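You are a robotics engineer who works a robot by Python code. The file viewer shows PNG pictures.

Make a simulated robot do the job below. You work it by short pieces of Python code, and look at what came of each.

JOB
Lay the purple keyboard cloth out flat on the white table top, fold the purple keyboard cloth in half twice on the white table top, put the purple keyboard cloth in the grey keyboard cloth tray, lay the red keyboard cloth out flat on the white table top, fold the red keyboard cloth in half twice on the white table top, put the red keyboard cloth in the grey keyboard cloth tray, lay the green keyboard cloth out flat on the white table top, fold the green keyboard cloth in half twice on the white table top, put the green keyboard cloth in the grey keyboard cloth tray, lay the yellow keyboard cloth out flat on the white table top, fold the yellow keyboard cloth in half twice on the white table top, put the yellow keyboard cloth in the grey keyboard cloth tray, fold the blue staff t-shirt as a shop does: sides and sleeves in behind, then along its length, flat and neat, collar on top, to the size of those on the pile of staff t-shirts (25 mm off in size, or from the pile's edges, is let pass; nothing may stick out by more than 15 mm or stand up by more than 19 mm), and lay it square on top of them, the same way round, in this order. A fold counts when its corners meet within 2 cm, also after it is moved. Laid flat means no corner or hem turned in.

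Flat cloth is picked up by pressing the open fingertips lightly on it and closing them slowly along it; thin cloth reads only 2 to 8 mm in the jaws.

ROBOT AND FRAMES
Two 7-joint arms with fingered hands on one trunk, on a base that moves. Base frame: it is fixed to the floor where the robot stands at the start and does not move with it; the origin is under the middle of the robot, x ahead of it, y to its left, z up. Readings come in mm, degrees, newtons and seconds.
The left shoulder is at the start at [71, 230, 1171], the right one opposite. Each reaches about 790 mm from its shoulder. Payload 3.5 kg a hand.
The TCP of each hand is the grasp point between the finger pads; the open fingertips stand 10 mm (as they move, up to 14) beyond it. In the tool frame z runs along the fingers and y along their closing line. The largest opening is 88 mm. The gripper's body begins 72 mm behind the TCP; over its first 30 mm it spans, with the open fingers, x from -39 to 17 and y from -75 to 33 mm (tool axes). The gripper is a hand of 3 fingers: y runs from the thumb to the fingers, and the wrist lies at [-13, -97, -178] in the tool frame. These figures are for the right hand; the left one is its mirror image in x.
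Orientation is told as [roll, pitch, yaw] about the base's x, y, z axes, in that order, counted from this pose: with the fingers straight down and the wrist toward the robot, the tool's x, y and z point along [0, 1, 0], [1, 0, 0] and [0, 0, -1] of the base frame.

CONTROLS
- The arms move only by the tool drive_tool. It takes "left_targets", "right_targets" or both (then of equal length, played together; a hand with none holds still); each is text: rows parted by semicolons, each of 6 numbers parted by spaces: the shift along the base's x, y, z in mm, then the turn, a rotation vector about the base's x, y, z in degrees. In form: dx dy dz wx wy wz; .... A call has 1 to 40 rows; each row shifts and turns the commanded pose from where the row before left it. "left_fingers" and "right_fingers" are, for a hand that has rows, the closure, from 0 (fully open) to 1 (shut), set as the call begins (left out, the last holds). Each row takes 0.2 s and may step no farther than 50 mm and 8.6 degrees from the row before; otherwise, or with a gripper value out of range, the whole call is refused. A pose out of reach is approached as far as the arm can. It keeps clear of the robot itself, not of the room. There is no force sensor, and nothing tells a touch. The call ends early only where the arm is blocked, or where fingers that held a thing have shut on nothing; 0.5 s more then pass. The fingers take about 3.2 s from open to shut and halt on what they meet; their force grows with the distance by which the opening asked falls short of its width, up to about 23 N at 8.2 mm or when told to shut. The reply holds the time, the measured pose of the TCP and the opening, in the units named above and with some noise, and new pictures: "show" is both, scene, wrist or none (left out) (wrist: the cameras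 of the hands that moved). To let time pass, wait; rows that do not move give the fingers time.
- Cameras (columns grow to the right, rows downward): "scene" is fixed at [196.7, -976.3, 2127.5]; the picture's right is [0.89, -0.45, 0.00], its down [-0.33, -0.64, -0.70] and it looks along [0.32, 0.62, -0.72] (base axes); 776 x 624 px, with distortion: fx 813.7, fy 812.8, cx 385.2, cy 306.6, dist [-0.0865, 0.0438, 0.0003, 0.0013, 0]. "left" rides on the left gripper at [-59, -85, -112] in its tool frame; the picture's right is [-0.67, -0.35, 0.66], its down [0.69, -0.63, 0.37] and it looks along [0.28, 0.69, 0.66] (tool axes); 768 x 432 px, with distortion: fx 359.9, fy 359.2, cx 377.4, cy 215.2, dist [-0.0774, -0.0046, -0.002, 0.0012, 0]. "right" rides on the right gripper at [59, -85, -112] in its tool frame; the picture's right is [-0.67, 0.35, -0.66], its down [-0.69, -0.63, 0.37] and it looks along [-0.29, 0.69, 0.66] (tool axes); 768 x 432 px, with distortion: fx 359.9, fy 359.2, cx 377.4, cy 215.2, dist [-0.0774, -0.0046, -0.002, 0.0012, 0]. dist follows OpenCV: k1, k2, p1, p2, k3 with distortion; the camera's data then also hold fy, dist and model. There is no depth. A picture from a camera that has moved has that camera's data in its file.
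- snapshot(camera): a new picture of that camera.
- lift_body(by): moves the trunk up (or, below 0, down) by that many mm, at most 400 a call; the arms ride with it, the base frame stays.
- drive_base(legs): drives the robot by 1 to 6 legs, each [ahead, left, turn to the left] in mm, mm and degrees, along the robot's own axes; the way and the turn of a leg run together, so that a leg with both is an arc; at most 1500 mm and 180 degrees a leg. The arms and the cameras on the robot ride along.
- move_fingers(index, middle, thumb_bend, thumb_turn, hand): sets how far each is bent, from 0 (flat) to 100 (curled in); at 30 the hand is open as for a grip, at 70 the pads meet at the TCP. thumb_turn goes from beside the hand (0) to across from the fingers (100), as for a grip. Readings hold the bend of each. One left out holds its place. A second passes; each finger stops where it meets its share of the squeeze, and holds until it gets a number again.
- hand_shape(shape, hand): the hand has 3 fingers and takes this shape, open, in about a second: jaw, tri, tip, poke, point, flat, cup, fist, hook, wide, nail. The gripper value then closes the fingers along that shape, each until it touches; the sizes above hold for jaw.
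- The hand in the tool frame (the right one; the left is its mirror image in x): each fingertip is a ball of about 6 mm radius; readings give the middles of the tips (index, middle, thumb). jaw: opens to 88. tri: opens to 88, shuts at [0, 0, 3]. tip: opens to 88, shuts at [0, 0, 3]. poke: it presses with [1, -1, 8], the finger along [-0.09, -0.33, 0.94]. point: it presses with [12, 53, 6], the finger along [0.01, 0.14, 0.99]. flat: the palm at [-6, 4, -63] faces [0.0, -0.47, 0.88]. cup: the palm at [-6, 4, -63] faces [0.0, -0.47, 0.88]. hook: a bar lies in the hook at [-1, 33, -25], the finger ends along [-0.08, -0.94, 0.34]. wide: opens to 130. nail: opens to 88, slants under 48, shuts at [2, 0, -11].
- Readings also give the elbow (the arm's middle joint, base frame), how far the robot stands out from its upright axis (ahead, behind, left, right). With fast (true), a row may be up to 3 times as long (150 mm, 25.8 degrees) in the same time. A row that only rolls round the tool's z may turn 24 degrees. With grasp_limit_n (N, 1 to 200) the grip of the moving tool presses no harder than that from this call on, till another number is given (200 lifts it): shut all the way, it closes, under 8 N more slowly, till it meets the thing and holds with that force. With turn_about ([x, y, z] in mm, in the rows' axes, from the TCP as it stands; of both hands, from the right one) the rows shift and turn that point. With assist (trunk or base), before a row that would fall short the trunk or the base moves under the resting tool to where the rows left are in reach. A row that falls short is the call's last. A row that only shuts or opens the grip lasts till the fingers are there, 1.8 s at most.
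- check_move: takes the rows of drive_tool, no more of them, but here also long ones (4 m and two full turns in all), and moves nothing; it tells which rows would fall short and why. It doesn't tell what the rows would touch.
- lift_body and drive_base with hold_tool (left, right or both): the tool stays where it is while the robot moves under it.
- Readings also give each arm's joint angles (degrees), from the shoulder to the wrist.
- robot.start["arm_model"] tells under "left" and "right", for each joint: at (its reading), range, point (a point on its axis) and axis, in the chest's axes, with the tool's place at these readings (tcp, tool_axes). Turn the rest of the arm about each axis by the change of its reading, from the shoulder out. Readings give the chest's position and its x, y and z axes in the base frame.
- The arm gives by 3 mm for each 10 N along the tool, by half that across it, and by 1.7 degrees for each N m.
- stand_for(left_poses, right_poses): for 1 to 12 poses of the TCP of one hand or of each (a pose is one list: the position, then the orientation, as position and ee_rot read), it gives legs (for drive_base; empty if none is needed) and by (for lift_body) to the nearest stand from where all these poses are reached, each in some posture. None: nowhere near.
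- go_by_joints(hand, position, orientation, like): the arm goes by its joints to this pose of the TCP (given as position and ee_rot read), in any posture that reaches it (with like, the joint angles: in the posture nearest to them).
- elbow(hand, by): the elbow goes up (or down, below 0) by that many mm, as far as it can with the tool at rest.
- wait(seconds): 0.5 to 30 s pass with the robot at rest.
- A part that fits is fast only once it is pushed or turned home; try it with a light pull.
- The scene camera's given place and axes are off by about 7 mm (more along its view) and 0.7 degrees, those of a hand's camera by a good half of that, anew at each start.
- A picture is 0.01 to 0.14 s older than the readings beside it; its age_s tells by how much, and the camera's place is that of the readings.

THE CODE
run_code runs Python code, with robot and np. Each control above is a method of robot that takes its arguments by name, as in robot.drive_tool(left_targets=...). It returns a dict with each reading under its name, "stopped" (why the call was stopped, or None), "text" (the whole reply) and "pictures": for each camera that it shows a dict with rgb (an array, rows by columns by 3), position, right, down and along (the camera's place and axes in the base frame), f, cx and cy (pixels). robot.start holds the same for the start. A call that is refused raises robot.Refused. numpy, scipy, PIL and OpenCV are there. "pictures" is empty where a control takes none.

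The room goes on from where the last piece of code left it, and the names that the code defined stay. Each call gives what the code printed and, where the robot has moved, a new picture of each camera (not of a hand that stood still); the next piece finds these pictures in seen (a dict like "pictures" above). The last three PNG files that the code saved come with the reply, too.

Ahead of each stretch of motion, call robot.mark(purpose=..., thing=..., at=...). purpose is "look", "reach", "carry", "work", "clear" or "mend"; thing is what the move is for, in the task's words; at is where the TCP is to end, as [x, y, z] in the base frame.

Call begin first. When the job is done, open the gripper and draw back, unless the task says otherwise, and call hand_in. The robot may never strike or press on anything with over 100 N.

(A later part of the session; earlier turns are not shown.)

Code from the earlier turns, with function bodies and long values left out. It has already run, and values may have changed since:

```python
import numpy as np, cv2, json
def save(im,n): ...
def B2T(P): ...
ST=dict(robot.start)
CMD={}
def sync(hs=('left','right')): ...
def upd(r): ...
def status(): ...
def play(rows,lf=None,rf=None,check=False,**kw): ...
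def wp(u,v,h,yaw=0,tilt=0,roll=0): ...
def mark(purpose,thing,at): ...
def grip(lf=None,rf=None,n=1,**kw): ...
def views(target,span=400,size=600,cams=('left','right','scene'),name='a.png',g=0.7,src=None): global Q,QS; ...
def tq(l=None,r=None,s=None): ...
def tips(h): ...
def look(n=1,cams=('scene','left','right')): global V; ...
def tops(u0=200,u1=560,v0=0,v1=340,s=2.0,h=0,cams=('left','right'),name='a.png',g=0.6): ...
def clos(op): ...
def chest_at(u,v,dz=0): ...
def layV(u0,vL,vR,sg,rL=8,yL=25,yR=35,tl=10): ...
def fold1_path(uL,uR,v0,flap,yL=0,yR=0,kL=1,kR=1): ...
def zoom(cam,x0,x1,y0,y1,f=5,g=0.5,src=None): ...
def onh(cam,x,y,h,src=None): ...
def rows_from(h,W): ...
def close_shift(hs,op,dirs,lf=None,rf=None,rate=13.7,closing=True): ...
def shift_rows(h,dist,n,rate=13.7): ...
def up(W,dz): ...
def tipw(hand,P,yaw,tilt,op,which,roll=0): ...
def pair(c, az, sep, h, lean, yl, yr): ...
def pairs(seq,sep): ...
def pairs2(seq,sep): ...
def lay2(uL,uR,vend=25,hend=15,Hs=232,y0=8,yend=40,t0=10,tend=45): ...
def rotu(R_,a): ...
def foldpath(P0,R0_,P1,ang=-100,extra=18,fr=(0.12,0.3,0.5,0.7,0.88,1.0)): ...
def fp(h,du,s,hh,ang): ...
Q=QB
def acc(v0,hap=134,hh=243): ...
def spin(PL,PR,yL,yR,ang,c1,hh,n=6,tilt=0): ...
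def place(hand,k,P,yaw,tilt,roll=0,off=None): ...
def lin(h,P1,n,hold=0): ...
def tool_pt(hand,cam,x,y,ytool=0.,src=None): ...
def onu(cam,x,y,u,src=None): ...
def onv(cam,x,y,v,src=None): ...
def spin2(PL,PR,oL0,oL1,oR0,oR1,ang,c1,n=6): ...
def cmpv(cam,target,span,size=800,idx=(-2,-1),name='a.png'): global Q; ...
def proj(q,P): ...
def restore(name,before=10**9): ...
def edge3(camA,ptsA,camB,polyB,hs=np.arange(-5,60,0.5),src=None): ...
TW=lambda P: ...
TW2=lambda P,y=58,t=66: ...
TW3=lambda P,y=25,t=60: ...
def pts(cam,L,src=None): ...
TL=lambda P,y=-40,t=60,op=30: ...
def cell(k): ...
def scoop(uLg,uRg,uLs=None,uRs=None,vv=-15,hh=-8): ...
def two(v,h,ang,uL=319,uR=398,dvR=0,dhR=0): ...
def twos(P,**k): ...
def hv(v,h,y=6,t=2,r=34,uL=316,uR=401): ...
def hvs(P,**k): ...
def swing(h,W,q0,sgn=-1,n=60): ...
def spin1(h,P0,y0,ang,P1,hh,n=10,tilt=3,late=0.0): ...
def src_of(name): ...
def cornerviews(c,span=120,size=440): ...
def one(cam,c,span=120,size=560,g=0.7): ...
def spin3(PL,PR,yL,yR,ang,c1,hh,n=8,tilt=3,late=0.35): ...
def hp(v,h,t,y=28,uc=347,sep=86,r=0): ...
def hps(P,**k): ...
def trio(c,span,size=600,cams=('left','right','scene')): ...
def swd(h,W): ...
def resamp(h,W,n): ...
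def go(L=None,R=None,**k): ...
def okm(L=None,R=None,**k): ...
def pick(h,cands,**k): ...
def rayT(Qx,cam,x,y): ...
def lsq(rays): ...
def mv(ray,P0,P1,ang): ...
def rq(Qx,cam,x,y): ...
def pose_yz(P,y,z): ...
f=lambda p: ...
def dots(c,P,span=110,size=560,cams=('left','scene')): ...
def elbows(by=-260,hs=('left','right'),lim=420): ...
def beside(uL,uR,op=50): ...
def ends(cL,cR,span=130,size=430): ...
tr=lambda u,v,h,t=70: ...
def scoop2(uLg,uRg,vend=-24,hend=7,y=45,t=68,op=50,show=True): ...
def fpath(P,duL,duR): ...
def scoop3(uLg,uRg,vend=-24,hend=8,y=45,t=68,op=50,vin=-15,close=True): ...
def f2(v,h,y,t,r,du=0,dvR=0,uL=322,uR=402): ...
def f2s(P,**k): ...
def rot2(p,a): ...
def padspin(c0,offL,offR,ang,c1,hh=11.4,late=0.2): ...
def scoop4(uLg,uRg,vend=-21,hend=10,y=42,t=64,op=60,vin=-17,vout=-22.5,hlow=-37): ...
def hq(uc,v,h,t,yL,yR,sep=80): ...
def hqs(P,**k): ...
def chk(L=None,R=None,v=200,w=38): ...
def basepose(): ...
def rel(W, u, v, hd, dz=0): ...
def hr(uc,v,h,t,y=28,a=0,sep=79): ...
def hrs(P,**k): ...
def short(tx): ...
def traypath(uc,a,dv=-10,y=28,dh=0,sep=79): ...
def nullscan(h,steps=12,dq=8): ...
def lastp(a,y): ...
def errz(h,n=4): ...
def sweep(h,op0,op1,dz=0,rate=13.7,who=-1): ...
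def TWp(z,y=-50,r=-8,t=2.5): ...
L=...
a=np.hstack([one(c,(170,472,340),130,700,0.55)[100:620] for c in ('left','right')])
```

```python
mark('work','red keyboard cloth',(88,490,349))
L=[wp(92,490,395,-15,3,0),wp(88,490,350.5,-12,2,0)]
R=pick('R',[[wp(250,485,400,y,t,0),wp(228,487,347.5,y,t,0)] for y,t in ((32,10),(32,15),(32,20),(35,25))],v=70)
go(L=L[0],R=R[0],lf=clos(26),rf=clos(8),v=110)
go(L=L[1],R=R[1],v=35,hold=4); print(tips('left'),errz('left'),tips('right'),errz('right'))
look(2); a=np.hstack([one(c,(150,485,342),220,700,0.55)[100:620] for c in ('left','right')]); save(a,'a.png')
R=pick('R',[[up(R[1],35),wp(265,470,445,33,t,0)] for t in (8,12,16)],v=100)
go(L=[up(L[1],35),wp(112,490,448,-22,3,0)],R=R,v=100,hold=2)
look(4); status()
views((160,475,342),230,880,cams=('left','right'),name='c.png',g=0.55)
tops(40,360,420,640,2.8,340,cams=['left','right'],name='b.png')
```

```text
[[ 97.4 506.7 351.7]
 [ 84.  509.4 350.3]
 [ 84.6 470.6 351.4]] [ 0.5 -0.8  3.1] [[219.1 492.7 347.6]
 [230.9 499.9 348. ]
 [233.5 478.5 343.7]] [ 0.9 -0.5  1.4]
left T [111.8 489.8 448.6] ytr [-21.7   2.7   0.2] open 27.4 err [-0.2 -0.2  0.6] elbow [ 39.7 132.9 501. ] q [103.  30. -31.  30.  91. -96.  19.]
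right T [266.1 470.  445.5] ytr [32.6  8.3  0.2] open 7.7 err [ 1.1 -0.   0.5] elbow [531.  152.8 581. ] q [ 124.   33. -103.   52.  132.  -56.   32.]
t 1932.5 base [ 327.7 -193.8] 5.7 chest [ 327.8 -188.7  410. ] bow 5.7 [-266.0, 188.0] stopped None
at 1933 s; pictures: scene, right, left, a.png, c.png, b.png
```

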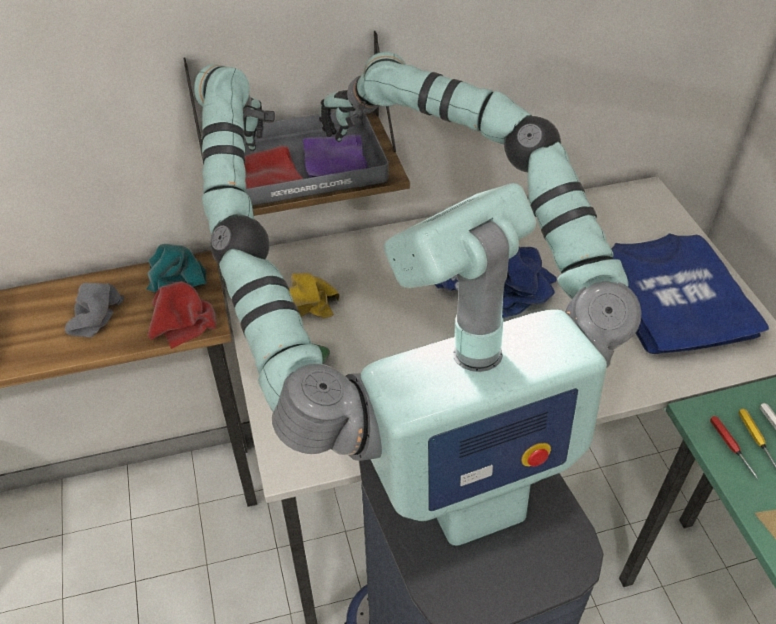

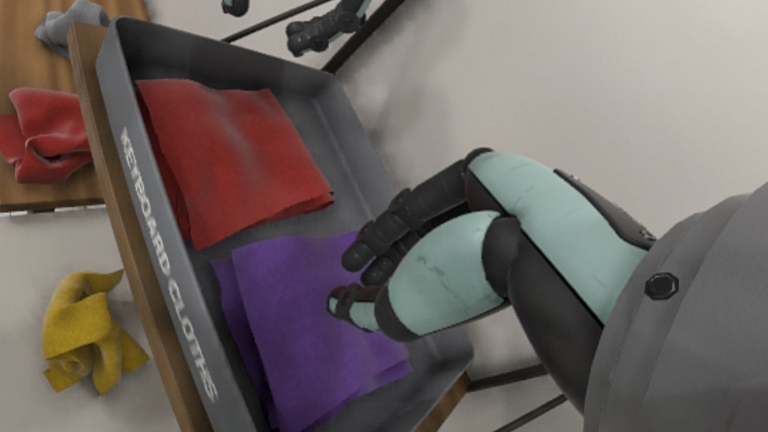

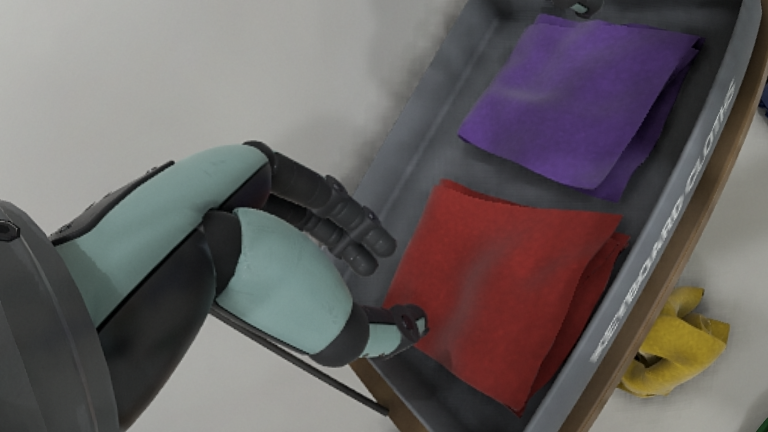

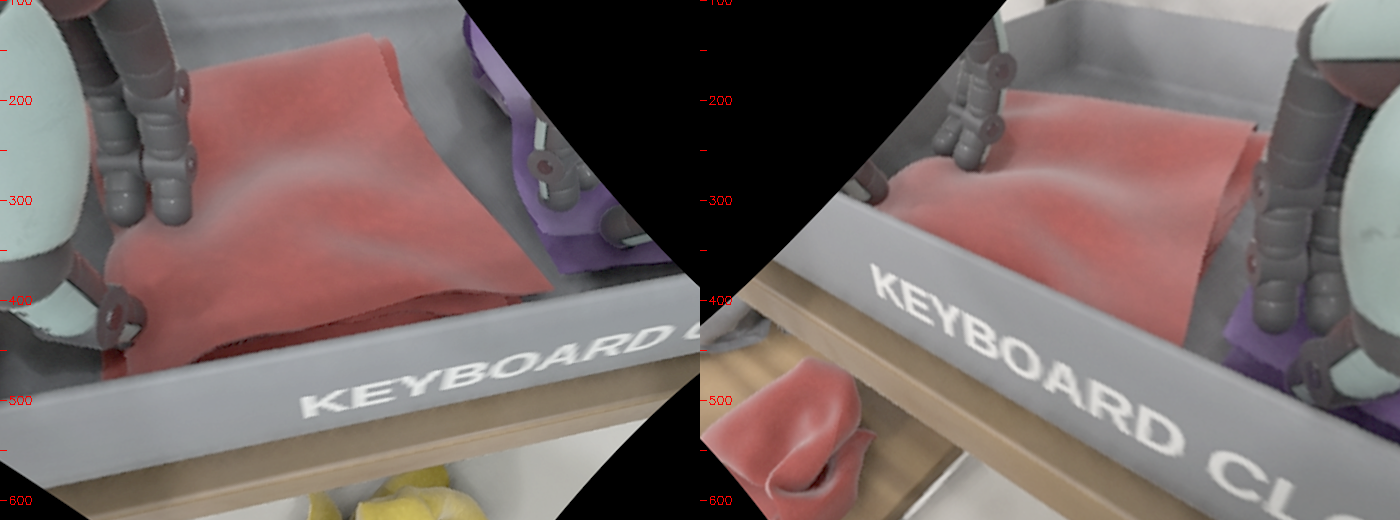

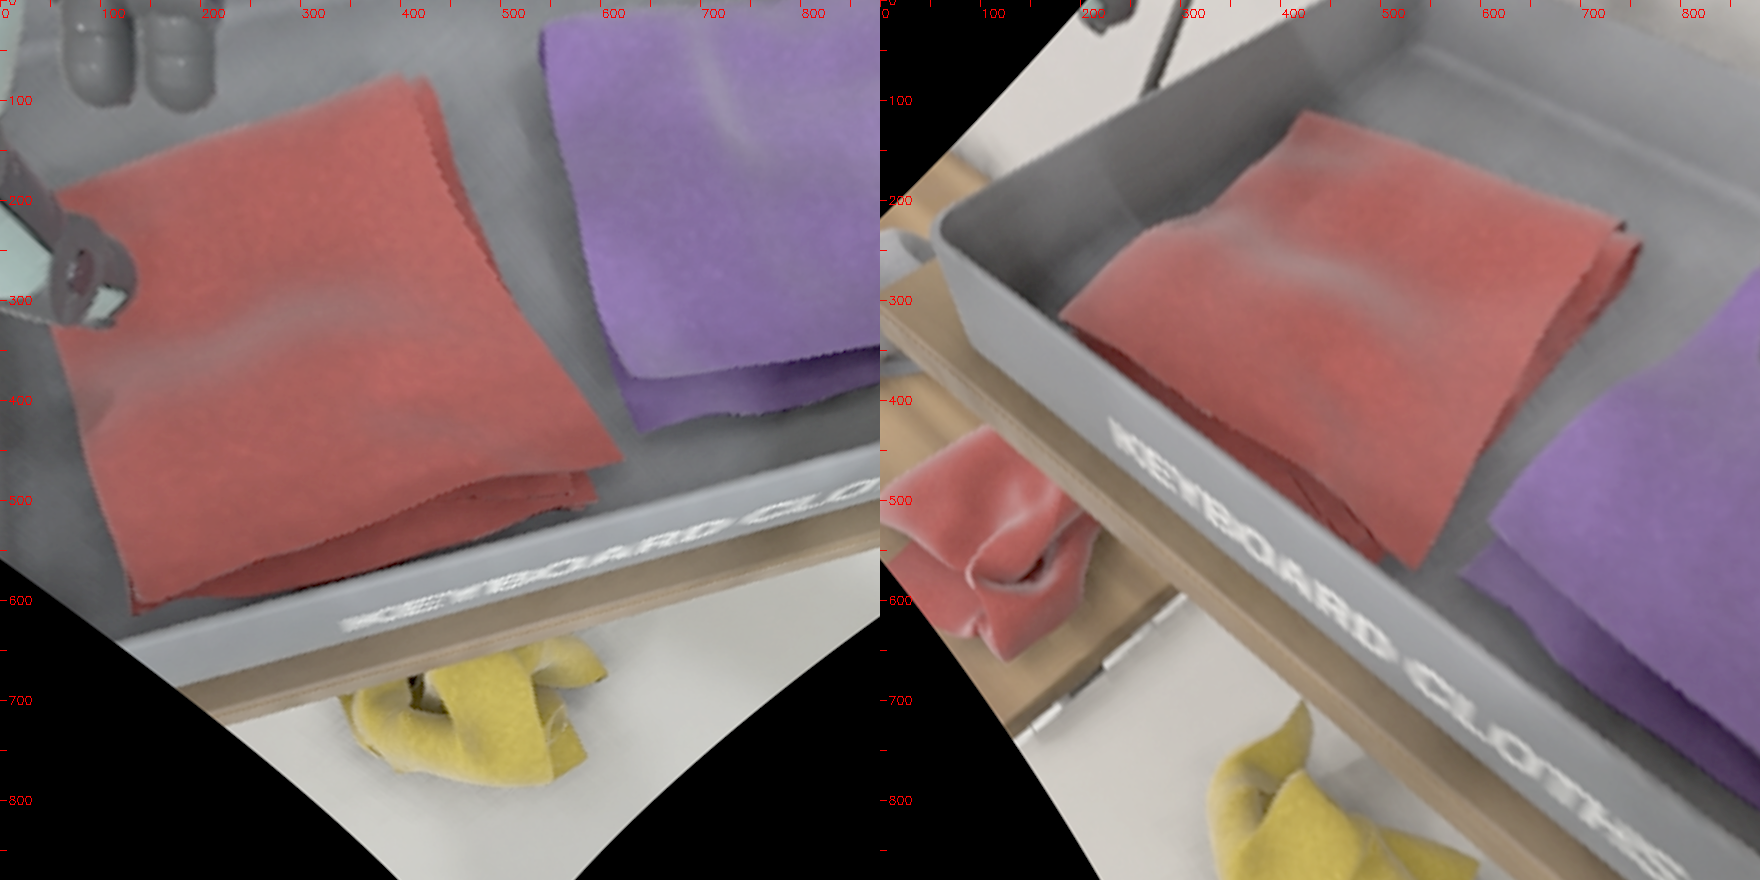

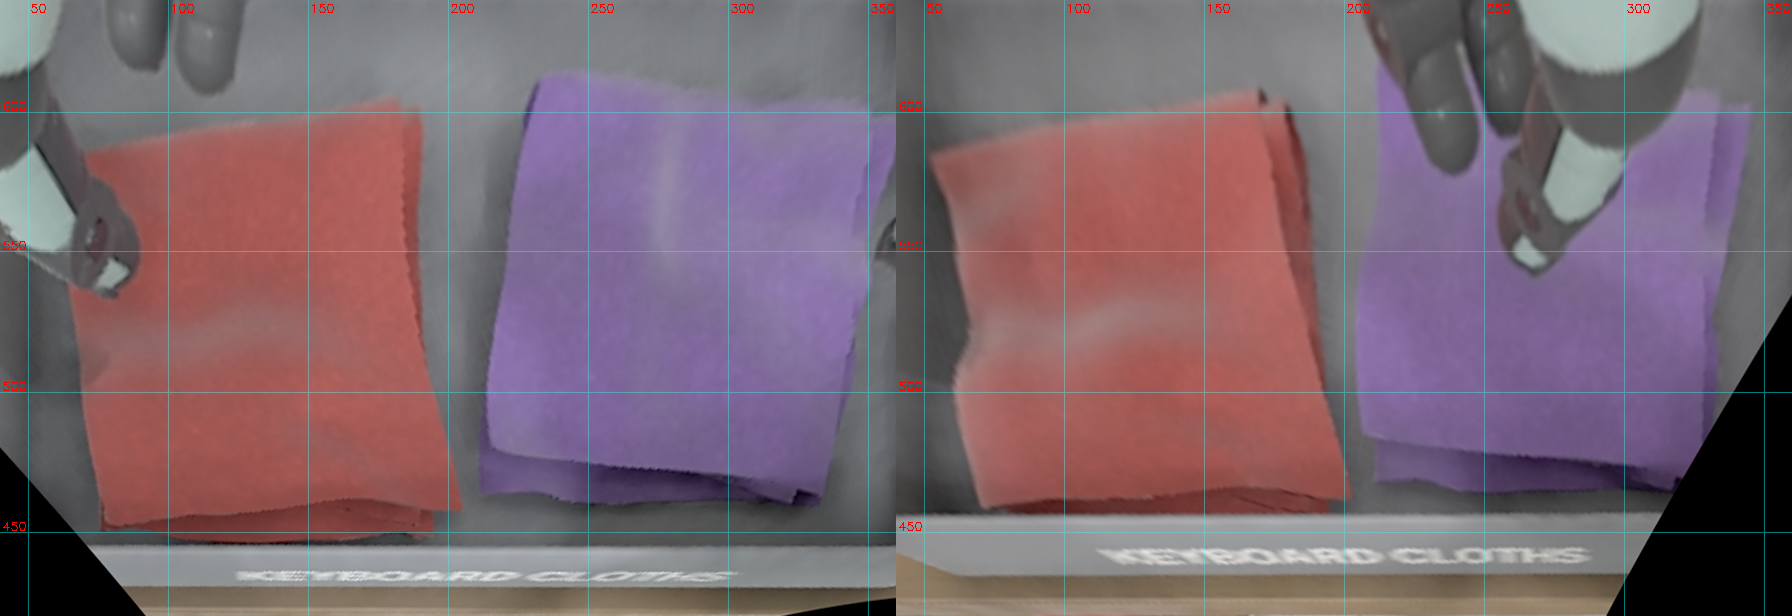

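```python
mark('clear','red keyboard cloth',(380,280,440))
L=pick('L',[[wp(120,400,450,-22,10,0),wp(150,290,440,-22,15,0)]],v=200)
R=pick('R',[[wp(300,390,450,33,12,0),wp(380,280,440,y,t,0)] for y,t in ((33,15),(40,12),(45,10))],v=200)
go(L=L,R=R,v=200,lf=clos(34),rf=clos(34))
r=robot.drive_base(legs=[[-140,0,-5.7]]); upd(r); sync(); status()
look(2)
tops(0,400,80,600,2,20,cams=['scene','left'],name='b.png')
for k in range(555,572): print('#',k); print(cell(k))
```

```text
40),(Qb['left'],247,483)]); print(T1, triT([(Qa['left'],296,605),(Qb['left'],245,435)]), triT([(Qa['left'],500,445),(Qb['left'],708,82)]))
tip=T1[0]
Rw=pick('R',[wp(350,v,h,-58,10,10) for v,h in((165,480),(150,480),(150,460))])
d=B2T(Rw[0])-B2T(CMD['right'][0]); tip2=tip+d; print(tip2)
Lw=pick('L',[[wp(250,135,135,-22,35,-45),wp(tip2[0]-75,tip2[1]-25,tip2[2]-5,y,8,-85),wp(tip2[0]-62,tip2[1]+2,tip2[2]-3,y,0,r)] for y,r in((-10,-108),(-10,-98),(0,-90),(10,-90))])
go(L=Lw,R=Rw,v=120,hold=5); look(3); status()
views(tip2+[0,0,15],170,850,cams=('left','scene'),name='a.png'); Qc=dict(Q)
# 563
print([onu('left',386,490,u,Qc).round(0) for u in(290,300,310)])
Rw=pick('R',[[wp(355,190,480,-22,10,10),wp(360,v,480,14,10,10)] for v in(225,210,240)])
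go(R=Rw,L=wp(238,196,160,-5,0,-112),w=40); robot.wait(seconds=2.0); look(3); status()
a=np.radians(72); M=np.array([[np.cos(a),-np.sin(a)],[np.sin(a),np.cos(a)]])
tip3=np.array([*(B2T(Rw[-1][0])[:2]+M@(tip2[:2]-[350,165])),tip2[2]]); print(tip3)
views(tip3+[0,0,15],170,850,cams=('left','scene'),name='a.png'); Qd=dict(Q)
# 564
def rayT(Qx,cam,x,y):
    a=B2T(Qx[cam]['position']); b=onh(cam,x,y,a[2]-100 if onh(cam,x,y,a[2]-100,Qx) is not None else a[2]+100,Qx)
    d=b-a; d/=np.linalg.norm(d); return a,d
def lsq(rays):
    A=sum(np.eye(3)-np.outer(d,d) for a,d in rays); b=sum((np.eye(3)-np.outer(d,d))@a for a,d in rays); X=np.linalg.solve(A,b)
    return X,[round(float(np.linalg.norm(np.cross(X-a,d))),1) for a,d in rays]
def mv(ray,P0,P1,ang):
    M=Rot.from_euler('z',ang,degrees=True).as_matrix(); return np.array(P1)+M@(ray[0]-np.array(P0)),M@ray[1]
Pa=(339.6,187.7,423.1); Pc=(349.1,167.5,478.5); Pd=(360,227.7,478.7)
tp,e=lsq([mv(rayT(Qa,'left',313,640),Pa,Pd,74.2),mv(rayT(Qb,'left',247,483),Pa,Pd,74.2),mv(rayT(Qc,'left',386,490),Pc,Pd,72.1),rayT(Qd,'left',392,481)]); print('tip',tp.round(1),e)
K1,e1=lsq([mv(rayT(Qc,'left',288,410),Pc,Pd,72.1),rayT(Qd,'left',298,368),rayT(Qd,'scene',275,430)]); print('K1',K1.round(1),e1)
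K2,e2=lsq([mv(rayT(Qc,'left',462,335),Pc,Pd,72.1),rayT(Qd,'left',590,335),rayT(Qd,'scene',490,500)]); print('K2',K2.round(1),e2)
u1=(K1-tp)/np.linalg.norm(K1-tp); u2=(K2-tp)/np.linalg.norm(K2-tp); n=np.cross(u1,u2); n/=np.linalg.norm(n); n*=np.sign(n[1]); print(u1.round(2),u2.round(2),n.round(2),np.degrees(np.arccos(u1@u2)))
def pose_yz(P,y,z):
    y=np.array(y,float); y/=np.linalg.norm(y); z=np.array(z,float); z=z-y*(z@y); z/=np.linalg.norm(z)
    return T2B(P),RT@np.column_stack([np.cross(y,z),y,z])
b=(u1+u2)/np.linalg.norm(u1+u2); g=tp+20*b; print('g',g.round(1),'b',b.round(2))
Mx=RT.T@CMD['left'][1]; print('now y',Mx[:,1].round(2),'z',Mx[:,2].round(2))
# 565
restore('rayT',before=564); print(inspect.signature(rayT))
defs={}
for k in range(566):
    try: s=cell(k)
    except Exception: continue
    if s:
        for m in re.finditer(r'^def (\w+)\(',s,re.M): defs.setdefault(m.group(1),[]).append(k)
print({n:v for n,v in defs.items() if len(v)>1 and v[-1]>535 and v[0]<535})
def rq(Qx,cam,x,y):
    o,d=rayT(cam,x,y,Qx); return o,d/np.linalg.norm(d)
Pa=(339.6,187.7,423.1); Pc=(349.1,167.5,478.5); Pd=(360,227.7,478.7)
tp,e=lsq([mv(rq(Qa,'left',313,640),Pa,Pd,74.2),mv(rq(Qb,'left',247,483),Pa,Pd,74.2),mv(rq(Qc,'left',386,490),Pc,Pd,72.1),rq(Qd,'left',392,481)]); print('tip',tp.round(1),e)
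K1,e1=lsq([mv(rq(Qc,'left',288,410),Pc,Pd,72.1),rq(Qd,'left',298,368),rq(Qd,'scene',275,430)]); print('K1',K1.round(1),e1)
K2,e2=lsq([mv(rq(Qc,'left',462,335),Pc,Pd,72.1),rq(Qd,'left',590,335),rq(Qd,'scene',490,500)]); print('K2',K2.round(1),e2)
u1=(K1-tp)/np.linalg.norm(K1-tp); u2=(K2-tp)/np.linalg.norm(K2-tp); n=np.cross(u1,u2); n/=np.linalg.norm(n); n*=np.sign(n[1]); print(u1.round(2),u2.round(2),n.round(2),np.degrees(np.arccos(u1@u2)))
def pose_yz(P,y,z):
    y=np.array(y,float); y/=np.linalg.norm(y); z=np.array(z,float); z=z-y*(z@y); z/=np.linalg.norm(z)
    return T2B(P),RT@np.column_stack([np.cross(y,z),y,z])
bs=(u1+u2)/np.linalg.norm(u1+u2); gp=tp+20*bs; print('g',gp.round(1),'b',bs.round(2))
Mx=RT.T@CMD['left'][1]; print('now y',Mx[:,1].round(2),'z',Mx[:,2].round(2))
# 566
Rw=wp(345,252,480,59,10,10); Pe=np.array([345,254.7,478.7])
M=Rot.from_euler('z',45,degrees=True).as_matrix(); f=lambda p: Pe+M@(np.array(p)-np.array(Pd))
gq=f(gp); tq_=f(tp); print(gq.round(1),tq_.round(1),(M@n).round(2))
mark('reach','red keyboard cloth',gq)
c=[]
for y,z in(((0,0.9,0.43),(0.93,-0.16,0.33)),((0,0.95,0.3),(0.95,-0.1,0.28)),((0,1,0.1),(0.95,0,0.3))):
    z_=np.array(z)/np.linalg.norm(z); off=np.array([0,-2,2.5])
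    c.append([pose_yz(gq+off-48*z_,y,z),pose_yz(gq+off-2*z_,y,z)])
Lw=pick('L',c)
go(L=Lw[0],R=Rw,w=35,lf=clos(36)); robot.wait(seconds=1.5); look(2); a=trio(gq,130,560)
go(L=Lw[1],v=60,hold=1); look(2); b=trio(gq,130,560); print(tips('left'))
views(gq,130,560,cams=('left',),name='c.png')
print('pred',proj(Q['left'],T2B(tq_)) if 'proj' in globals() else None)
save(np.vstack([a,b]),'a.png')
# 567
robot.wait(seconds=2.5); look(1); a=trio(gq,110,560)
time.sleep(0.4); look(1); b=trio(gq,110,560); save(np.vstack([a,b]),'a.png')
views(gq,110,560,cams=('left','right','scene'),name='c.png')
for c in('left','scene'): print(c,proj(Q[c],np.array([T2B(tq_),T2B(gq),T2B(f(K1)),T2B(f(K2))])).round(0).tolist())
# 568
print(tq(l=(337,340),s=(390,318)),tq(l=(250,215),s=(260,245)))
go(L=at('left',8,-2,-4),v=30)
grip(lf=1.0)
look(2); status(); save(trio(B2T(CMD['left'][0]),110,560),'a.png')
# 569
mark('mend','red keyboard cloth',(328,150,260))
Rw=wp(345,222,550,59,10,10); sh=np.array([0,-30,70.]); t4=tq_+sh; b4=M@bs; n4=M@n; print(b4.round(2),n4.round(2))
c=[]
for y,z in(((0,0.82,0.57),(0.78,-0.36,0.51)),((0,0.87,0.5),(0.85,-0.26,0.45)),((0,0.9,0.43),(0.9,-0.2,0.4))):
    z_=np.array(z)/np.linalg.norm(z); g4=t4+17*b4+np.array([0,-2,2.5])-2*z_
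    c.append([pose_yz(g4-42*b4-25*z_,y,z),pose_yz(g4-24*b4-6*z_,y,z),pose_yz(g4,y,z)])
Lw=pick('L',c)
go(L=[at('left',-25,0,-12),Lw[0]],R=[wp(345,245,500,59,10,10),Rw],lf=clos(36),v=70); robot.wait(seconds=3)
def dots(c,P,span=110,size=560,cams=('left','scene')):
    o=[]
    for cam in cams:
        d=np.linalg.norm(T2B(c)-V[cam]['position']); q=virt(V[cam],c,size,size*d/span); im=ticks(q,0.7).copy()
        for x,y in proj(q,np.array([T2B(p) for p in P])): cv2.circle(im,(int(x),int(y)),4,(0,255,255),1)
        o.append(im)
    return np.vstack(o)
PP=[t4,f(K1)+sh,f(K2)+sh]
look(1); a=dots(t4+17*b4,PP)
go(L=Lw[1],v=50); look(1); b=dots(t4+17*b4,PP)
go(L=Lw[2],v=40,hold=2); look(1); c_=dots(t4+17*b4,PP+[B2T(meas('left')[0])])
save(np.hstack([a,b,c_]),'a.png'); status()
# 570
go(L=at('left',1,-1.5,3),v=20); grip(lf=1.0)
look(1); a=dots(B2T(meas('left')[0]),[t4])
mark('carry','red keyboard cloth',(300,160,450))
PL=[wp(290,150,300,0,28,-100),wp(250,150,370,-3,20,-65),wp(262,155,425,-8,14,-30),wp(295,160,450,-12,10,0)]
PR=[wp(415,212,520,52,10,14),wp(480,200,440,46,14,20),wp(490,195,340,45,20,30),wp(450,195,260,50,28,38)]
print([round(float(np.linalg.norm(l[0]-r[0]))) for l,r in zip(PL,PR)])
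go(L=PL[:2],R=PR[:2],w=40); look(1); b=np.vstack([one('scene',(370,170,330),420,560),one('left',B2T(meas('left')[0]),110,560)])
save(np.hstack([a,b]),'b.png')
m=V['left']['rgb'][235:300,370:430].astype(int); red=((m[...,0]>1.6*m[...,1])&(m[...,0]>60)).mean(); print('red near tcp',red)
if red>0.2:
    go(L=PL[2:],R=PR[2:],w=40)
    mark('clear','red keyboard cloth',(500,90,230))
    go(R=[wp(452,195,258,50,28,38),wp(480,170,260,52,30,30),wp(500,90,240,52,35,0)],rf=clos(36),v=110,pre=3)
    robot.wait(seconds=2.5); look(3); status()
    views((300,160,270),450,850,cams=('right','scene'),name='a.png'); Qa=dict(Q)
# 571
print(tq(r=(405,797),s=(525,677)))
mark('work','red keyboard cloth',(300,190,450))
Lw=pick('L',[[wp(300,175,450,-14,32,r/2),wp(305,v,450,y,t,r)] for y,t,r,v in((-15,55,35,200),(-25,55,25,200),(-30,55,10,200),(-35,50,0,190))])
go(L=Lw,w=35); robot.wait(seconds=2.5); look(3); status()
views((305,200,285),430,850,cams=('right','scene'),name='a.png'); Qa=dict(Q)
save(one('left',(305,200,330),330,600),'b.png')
at 1937 s; pictures: scene, right, left, b.png
```

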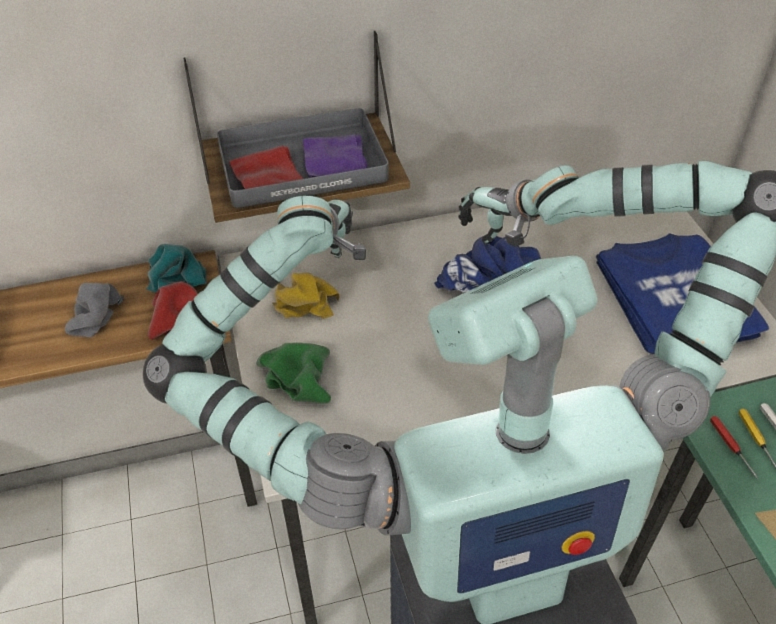

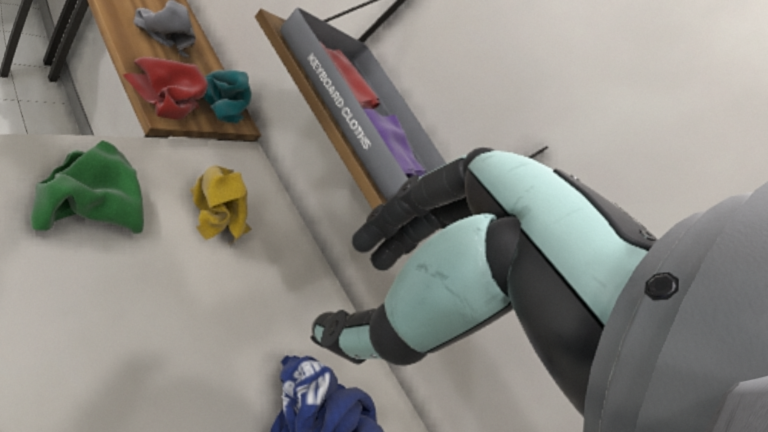

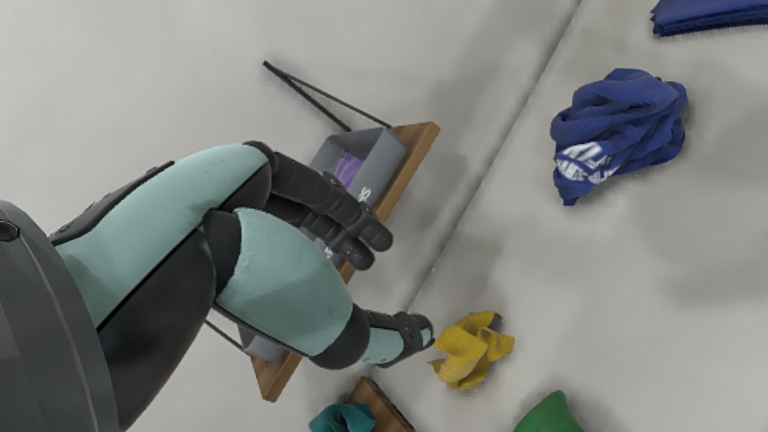

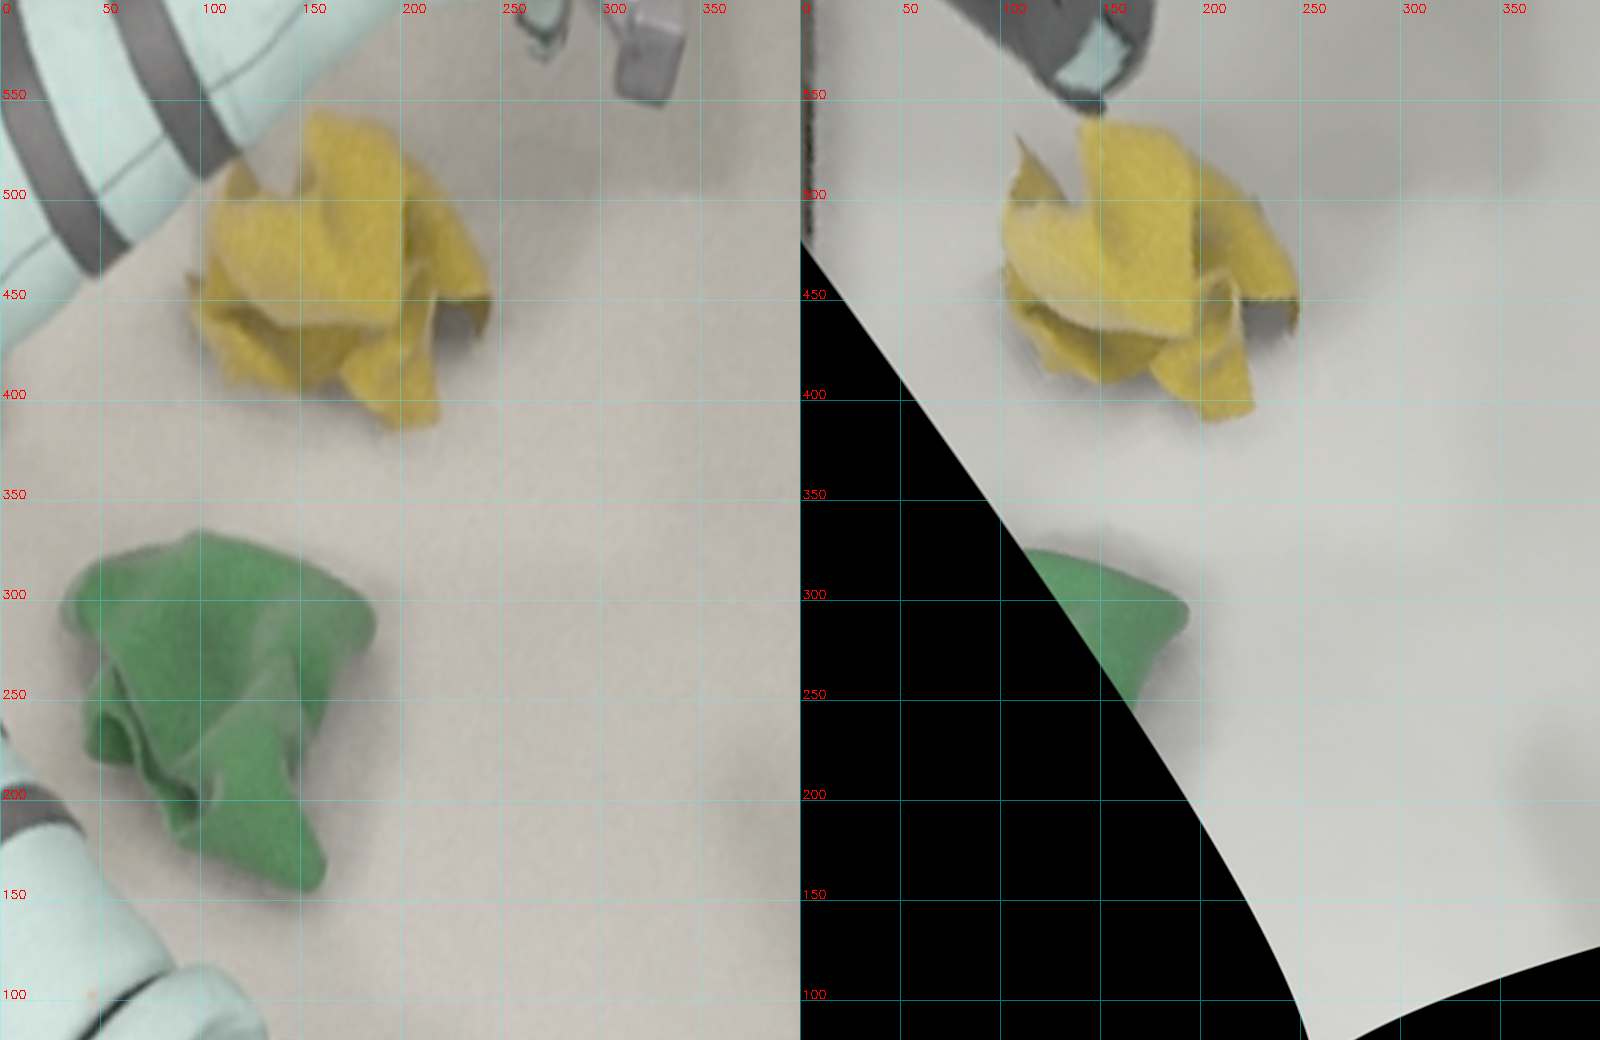

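```python
status(); print(src_of('byj'))
mark('reach','green keyboard cloth',(150,200,40))
L=pick('L',[[wp(130,160,300,-25,10,0),wp(70,170,160,-25,8,0)]])
R=pick('R',[[wp(380,170,300,50,12,0),wp(255,225,140,y,12,0)] for y in (65,55,45)])
go(L=L,R=R)
look(4); status()
views((115,240,25),230,880,cams=('left','right'),name='a.png',g=0.55)
```

```text
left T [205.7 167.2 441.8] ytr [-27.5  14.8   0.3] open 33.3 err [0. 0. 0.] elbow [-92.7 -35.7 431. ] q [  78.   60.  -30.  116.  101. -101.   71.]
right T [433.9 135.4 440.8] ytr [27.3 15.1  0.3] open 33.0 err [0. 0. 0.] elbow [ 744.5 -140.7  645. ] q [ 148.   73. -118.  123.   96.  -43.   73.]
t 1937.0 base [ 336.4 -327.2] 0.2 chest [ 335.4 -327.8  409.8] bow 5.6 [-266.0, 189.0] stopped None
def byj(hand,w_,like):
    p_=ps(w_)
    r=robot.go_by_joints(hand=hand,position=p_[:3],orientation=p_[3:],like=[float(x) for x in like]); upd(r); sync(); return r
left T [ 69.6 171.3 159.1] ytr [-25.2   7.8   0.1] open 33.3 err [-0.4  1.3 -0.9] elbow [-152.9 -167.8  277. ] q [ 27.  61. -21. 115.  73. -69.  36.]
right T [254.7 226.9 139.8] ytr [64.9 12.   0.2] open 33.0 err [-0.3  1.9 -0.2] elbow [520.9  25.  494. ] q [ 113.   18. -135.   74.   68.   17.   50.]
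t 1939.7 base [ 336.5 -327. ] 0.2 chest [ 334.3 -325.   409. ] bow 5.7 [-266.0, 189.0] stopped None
at 1940 s; pictures: scene, right, left, a.png
```

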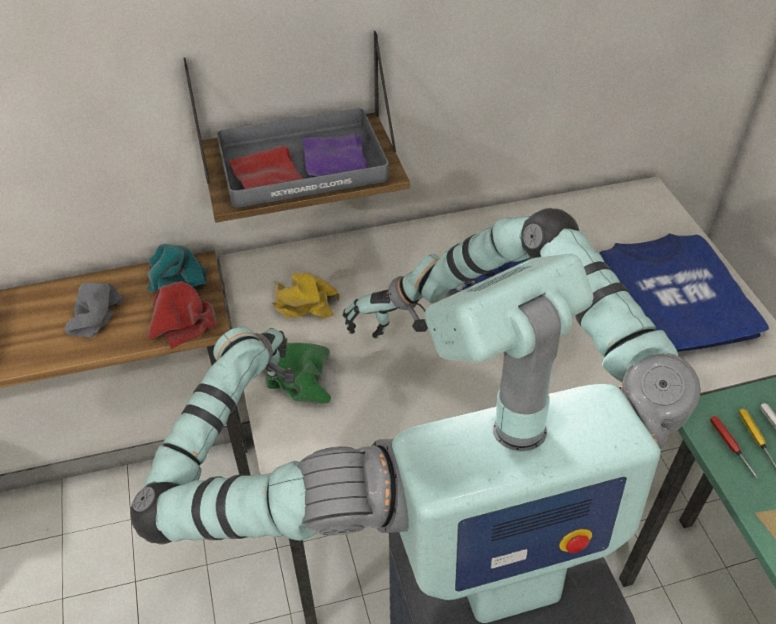

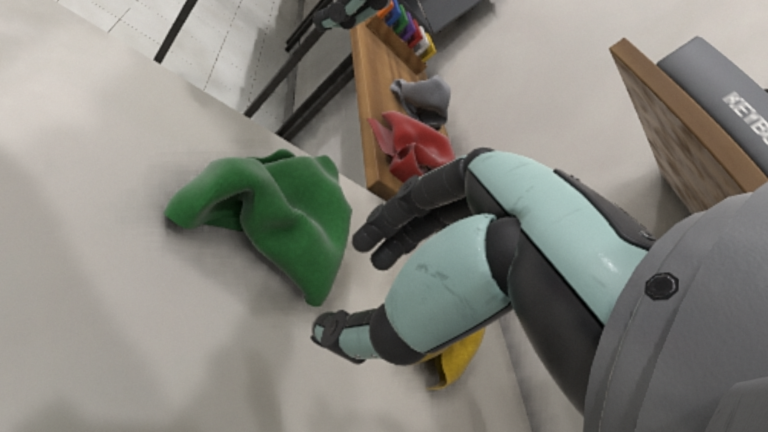

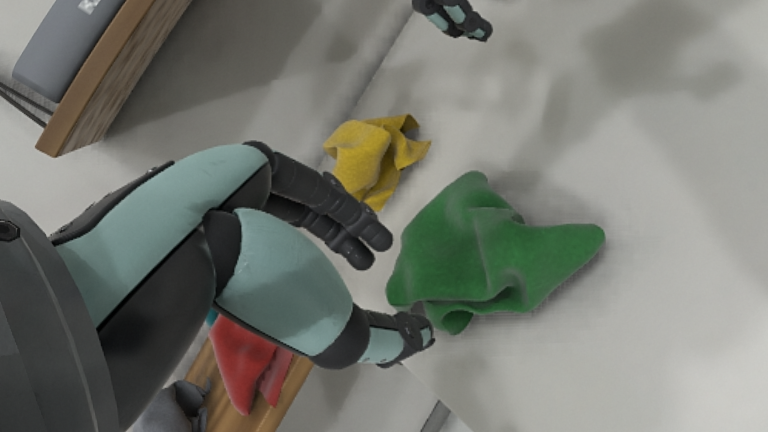

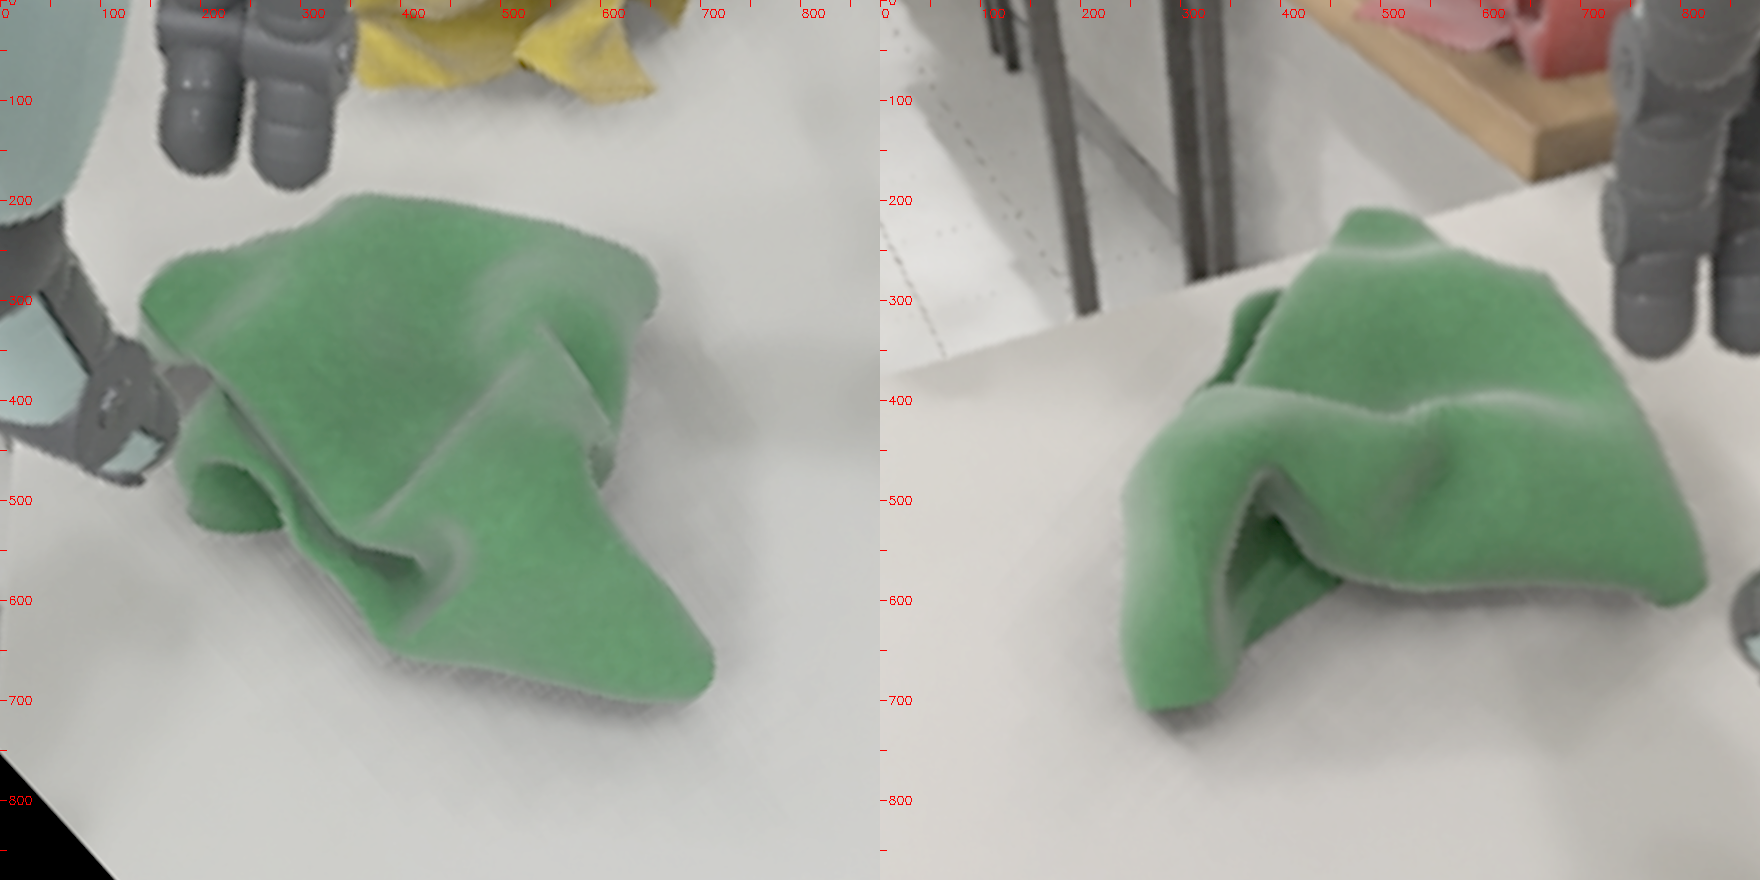

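```python
print(tq(l=(700,690),r=(290,710)),tq(l=(640,300),r=(800,600)),tq(l=(150,290),r=(490,212)))
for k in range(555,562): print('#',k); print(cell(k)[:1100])
print(src_of('grip'))
```

```text
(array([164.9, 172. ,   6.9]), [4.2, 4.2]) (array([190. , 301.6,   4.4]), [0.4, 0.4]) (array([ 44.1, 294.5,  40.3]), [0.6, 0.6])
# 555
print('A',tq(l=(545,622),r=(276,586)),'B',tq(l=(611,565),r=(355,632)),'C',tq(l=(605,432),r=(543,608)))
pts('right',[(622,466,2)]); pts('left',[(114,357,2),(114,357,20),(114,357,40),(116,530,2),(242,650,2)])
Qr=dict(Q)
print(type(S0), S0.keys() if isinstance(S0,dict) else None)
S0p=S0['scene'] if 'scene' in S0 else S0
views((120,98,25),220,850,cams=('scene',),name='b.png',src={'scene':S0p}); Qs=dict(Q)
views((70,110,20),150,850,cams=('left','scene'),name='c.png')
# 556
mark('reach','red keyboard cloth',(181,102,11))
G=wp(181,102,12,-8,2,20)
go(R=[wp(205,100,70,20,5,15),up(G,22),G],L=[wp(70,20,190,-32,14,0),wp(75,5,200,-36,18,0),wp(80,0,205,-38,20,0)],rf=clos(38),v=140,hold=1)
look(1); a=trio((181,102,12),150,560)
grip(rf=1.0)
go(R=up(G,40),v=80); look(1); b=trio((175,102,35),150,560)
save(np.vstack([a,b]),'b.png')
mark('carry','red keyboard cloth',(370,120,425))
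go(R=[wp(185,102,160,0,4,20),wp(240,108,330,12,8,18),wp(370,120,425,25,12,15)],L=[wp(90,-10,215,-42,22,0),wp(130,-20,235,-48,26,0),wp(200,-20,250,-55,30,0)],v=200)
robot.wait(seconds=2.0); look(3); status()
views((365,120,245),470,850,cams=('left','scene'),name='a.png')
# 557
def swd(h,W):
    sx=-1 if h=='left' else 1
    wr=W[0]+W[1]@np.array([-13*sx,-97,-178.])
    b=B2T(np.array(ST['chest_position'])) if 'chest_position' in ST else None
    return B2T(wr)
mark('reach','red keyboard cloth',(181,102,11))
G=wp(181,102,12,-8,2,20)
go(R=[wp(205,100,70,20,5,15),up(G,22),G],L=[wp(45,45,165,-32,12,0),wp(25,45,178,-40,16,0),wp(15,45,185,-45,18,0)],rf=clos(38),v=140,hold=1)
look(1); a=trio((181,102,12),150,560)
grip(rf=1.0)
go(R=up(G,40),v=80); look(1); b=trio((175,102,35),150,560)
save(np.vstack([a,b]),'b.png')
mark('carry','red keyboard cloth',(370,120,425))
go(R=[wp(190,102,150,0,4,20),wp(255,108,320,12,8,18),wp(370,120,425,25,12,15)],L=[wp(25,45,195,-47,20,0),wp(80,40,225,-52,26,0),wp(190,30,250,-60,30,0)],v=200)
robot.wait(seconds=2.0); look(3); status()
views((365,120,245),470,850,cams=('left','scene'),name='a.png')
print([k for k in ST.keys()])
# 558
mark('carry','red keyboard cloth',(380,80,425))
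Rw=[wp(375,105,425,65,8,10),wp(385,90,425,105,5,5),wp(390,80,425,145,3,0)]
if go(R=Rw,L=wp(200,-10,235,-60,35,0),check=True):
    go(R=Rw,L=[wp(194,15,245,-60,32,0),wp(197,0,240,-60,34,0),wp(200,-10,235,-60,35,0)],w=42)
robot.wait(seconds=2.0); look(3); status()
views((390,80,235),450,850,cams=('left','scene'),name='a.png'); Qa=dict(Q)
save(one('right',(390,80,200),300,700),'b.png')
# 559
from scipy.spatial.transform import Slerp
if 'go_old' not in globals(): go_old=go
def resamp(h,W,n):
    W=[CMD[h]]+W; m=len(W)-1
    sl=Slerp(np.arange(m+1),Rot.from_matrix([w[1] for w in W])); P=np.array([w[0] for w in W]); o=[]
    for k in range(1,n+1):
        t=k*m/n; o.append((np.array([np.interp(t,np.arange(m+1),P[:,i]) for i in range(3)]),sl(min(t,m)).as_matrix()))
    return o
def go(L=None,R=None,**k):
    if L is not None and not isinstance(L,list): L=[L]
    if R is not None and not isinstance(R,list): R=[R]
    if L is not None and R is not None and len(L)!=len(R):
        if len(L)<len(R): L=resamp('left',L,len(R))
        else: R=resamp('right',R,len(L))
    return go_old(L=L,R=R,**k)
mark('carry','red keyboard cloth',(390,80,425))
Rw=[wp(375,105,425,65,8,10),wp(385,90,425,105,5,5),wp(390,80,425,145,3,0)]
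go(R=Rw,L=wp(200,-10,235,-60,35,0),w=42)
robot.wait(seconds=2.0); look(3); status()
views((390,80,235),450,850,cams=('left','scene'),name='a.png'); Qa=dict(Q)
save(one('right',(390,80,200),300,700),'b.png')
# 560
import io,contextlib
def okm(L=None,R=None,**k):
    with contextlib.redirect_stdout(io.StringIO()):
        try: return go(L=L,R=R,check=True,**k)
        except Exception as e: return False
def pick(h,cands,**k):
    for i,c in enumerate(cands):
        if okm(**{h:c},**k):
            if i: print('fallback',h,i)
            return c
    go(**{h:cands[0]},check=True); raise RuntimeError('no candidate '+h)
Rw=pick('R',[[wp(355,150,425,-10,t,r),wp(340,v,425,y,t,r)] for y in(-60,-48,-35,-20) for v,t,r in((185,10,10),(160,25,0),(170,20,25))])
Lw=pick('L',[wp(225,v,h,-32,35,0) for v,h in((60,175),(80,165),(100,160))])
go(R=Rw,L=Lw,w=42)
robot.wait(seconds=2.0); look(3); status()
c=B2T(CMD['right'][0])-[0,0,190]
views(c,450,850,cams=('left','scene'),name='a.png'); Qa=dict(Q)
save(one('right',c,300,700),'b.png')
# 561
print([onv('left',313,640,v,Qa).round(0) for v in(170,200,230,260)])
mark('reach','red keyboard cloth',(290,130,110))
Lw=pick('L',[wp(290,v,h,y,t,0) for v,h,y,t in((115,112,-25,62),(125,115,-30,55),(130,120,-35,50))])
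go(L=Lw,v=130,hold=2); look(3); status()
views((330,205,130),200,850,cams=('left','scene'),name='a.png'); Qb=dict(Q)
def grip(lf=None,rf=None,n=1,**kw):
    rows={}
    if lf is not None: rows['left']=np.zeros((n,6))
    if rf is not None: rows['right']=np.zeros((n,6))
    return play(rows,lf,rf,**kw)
at 1940 s; pictures: none, as the robot has not moved
```

```python
mark('reach','green keyboard cloth',(151,181,14))
G=wp(151,181,14,-41,4,0)
Rw=pick('R',[[wp(330,190,150,55,18,0),wp(440,120,170,40,30,0)]],v=150)
go(L=[wp(125,178,100,-35,6,0),up(G,35),G],R=Rw,lf=clos(52),v=150,hold=1)
look(1); a=trio((151,181,14),150,560)
grip(lf=1.0)
go(L=up(G,45),v=80); look(1); b=trio((145,185,40),150,560)
save(np.vstack([a,b]),'b.png')
mark('carry','green keyboard cloth',(320,190,450))
Lw=pick('L',[[wp(160,180,170,-38,6,-5),wp(225,180,330,-28,8,-8),wp(320,190,450,y,10,-10)] for y in (-20,-30)])
go(L=Lw,R=wp(455,70,190,32,35,0),v=200)
robot.wait(seconds=2.0); look(3); status()
views((320,190,260),450,850,cams=('right','scene'),name='a.png'); Qa=dict(Q)
```

```text
left T [319.4 192.  449.5] ytr [-20.2   9.7  -9.9] open 0.0 err [-0.6  2.  -0.5] elbow [ -0.9  14.1 460. ] q [  92.   43.  -42.  100.   98. -102.   86.]
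right T [454.3  71.3 188.9] ytr [32.2 34.9 -0.2] open 33.0 err [-0.7  1.3 -1.1] elbow [ 831.9 -172.5  289. ] q [ 28.  66. -50. 144.   7. -55.  84.]
t 1949.8 base [ 336.5 -327. ] 0.2 chest [ 336.1 -325.7  409.2] bow 5.7 [-266.0, 189.0] stopped None
at 1953 s; pictures: scene, right, left, b.png, a.png
```

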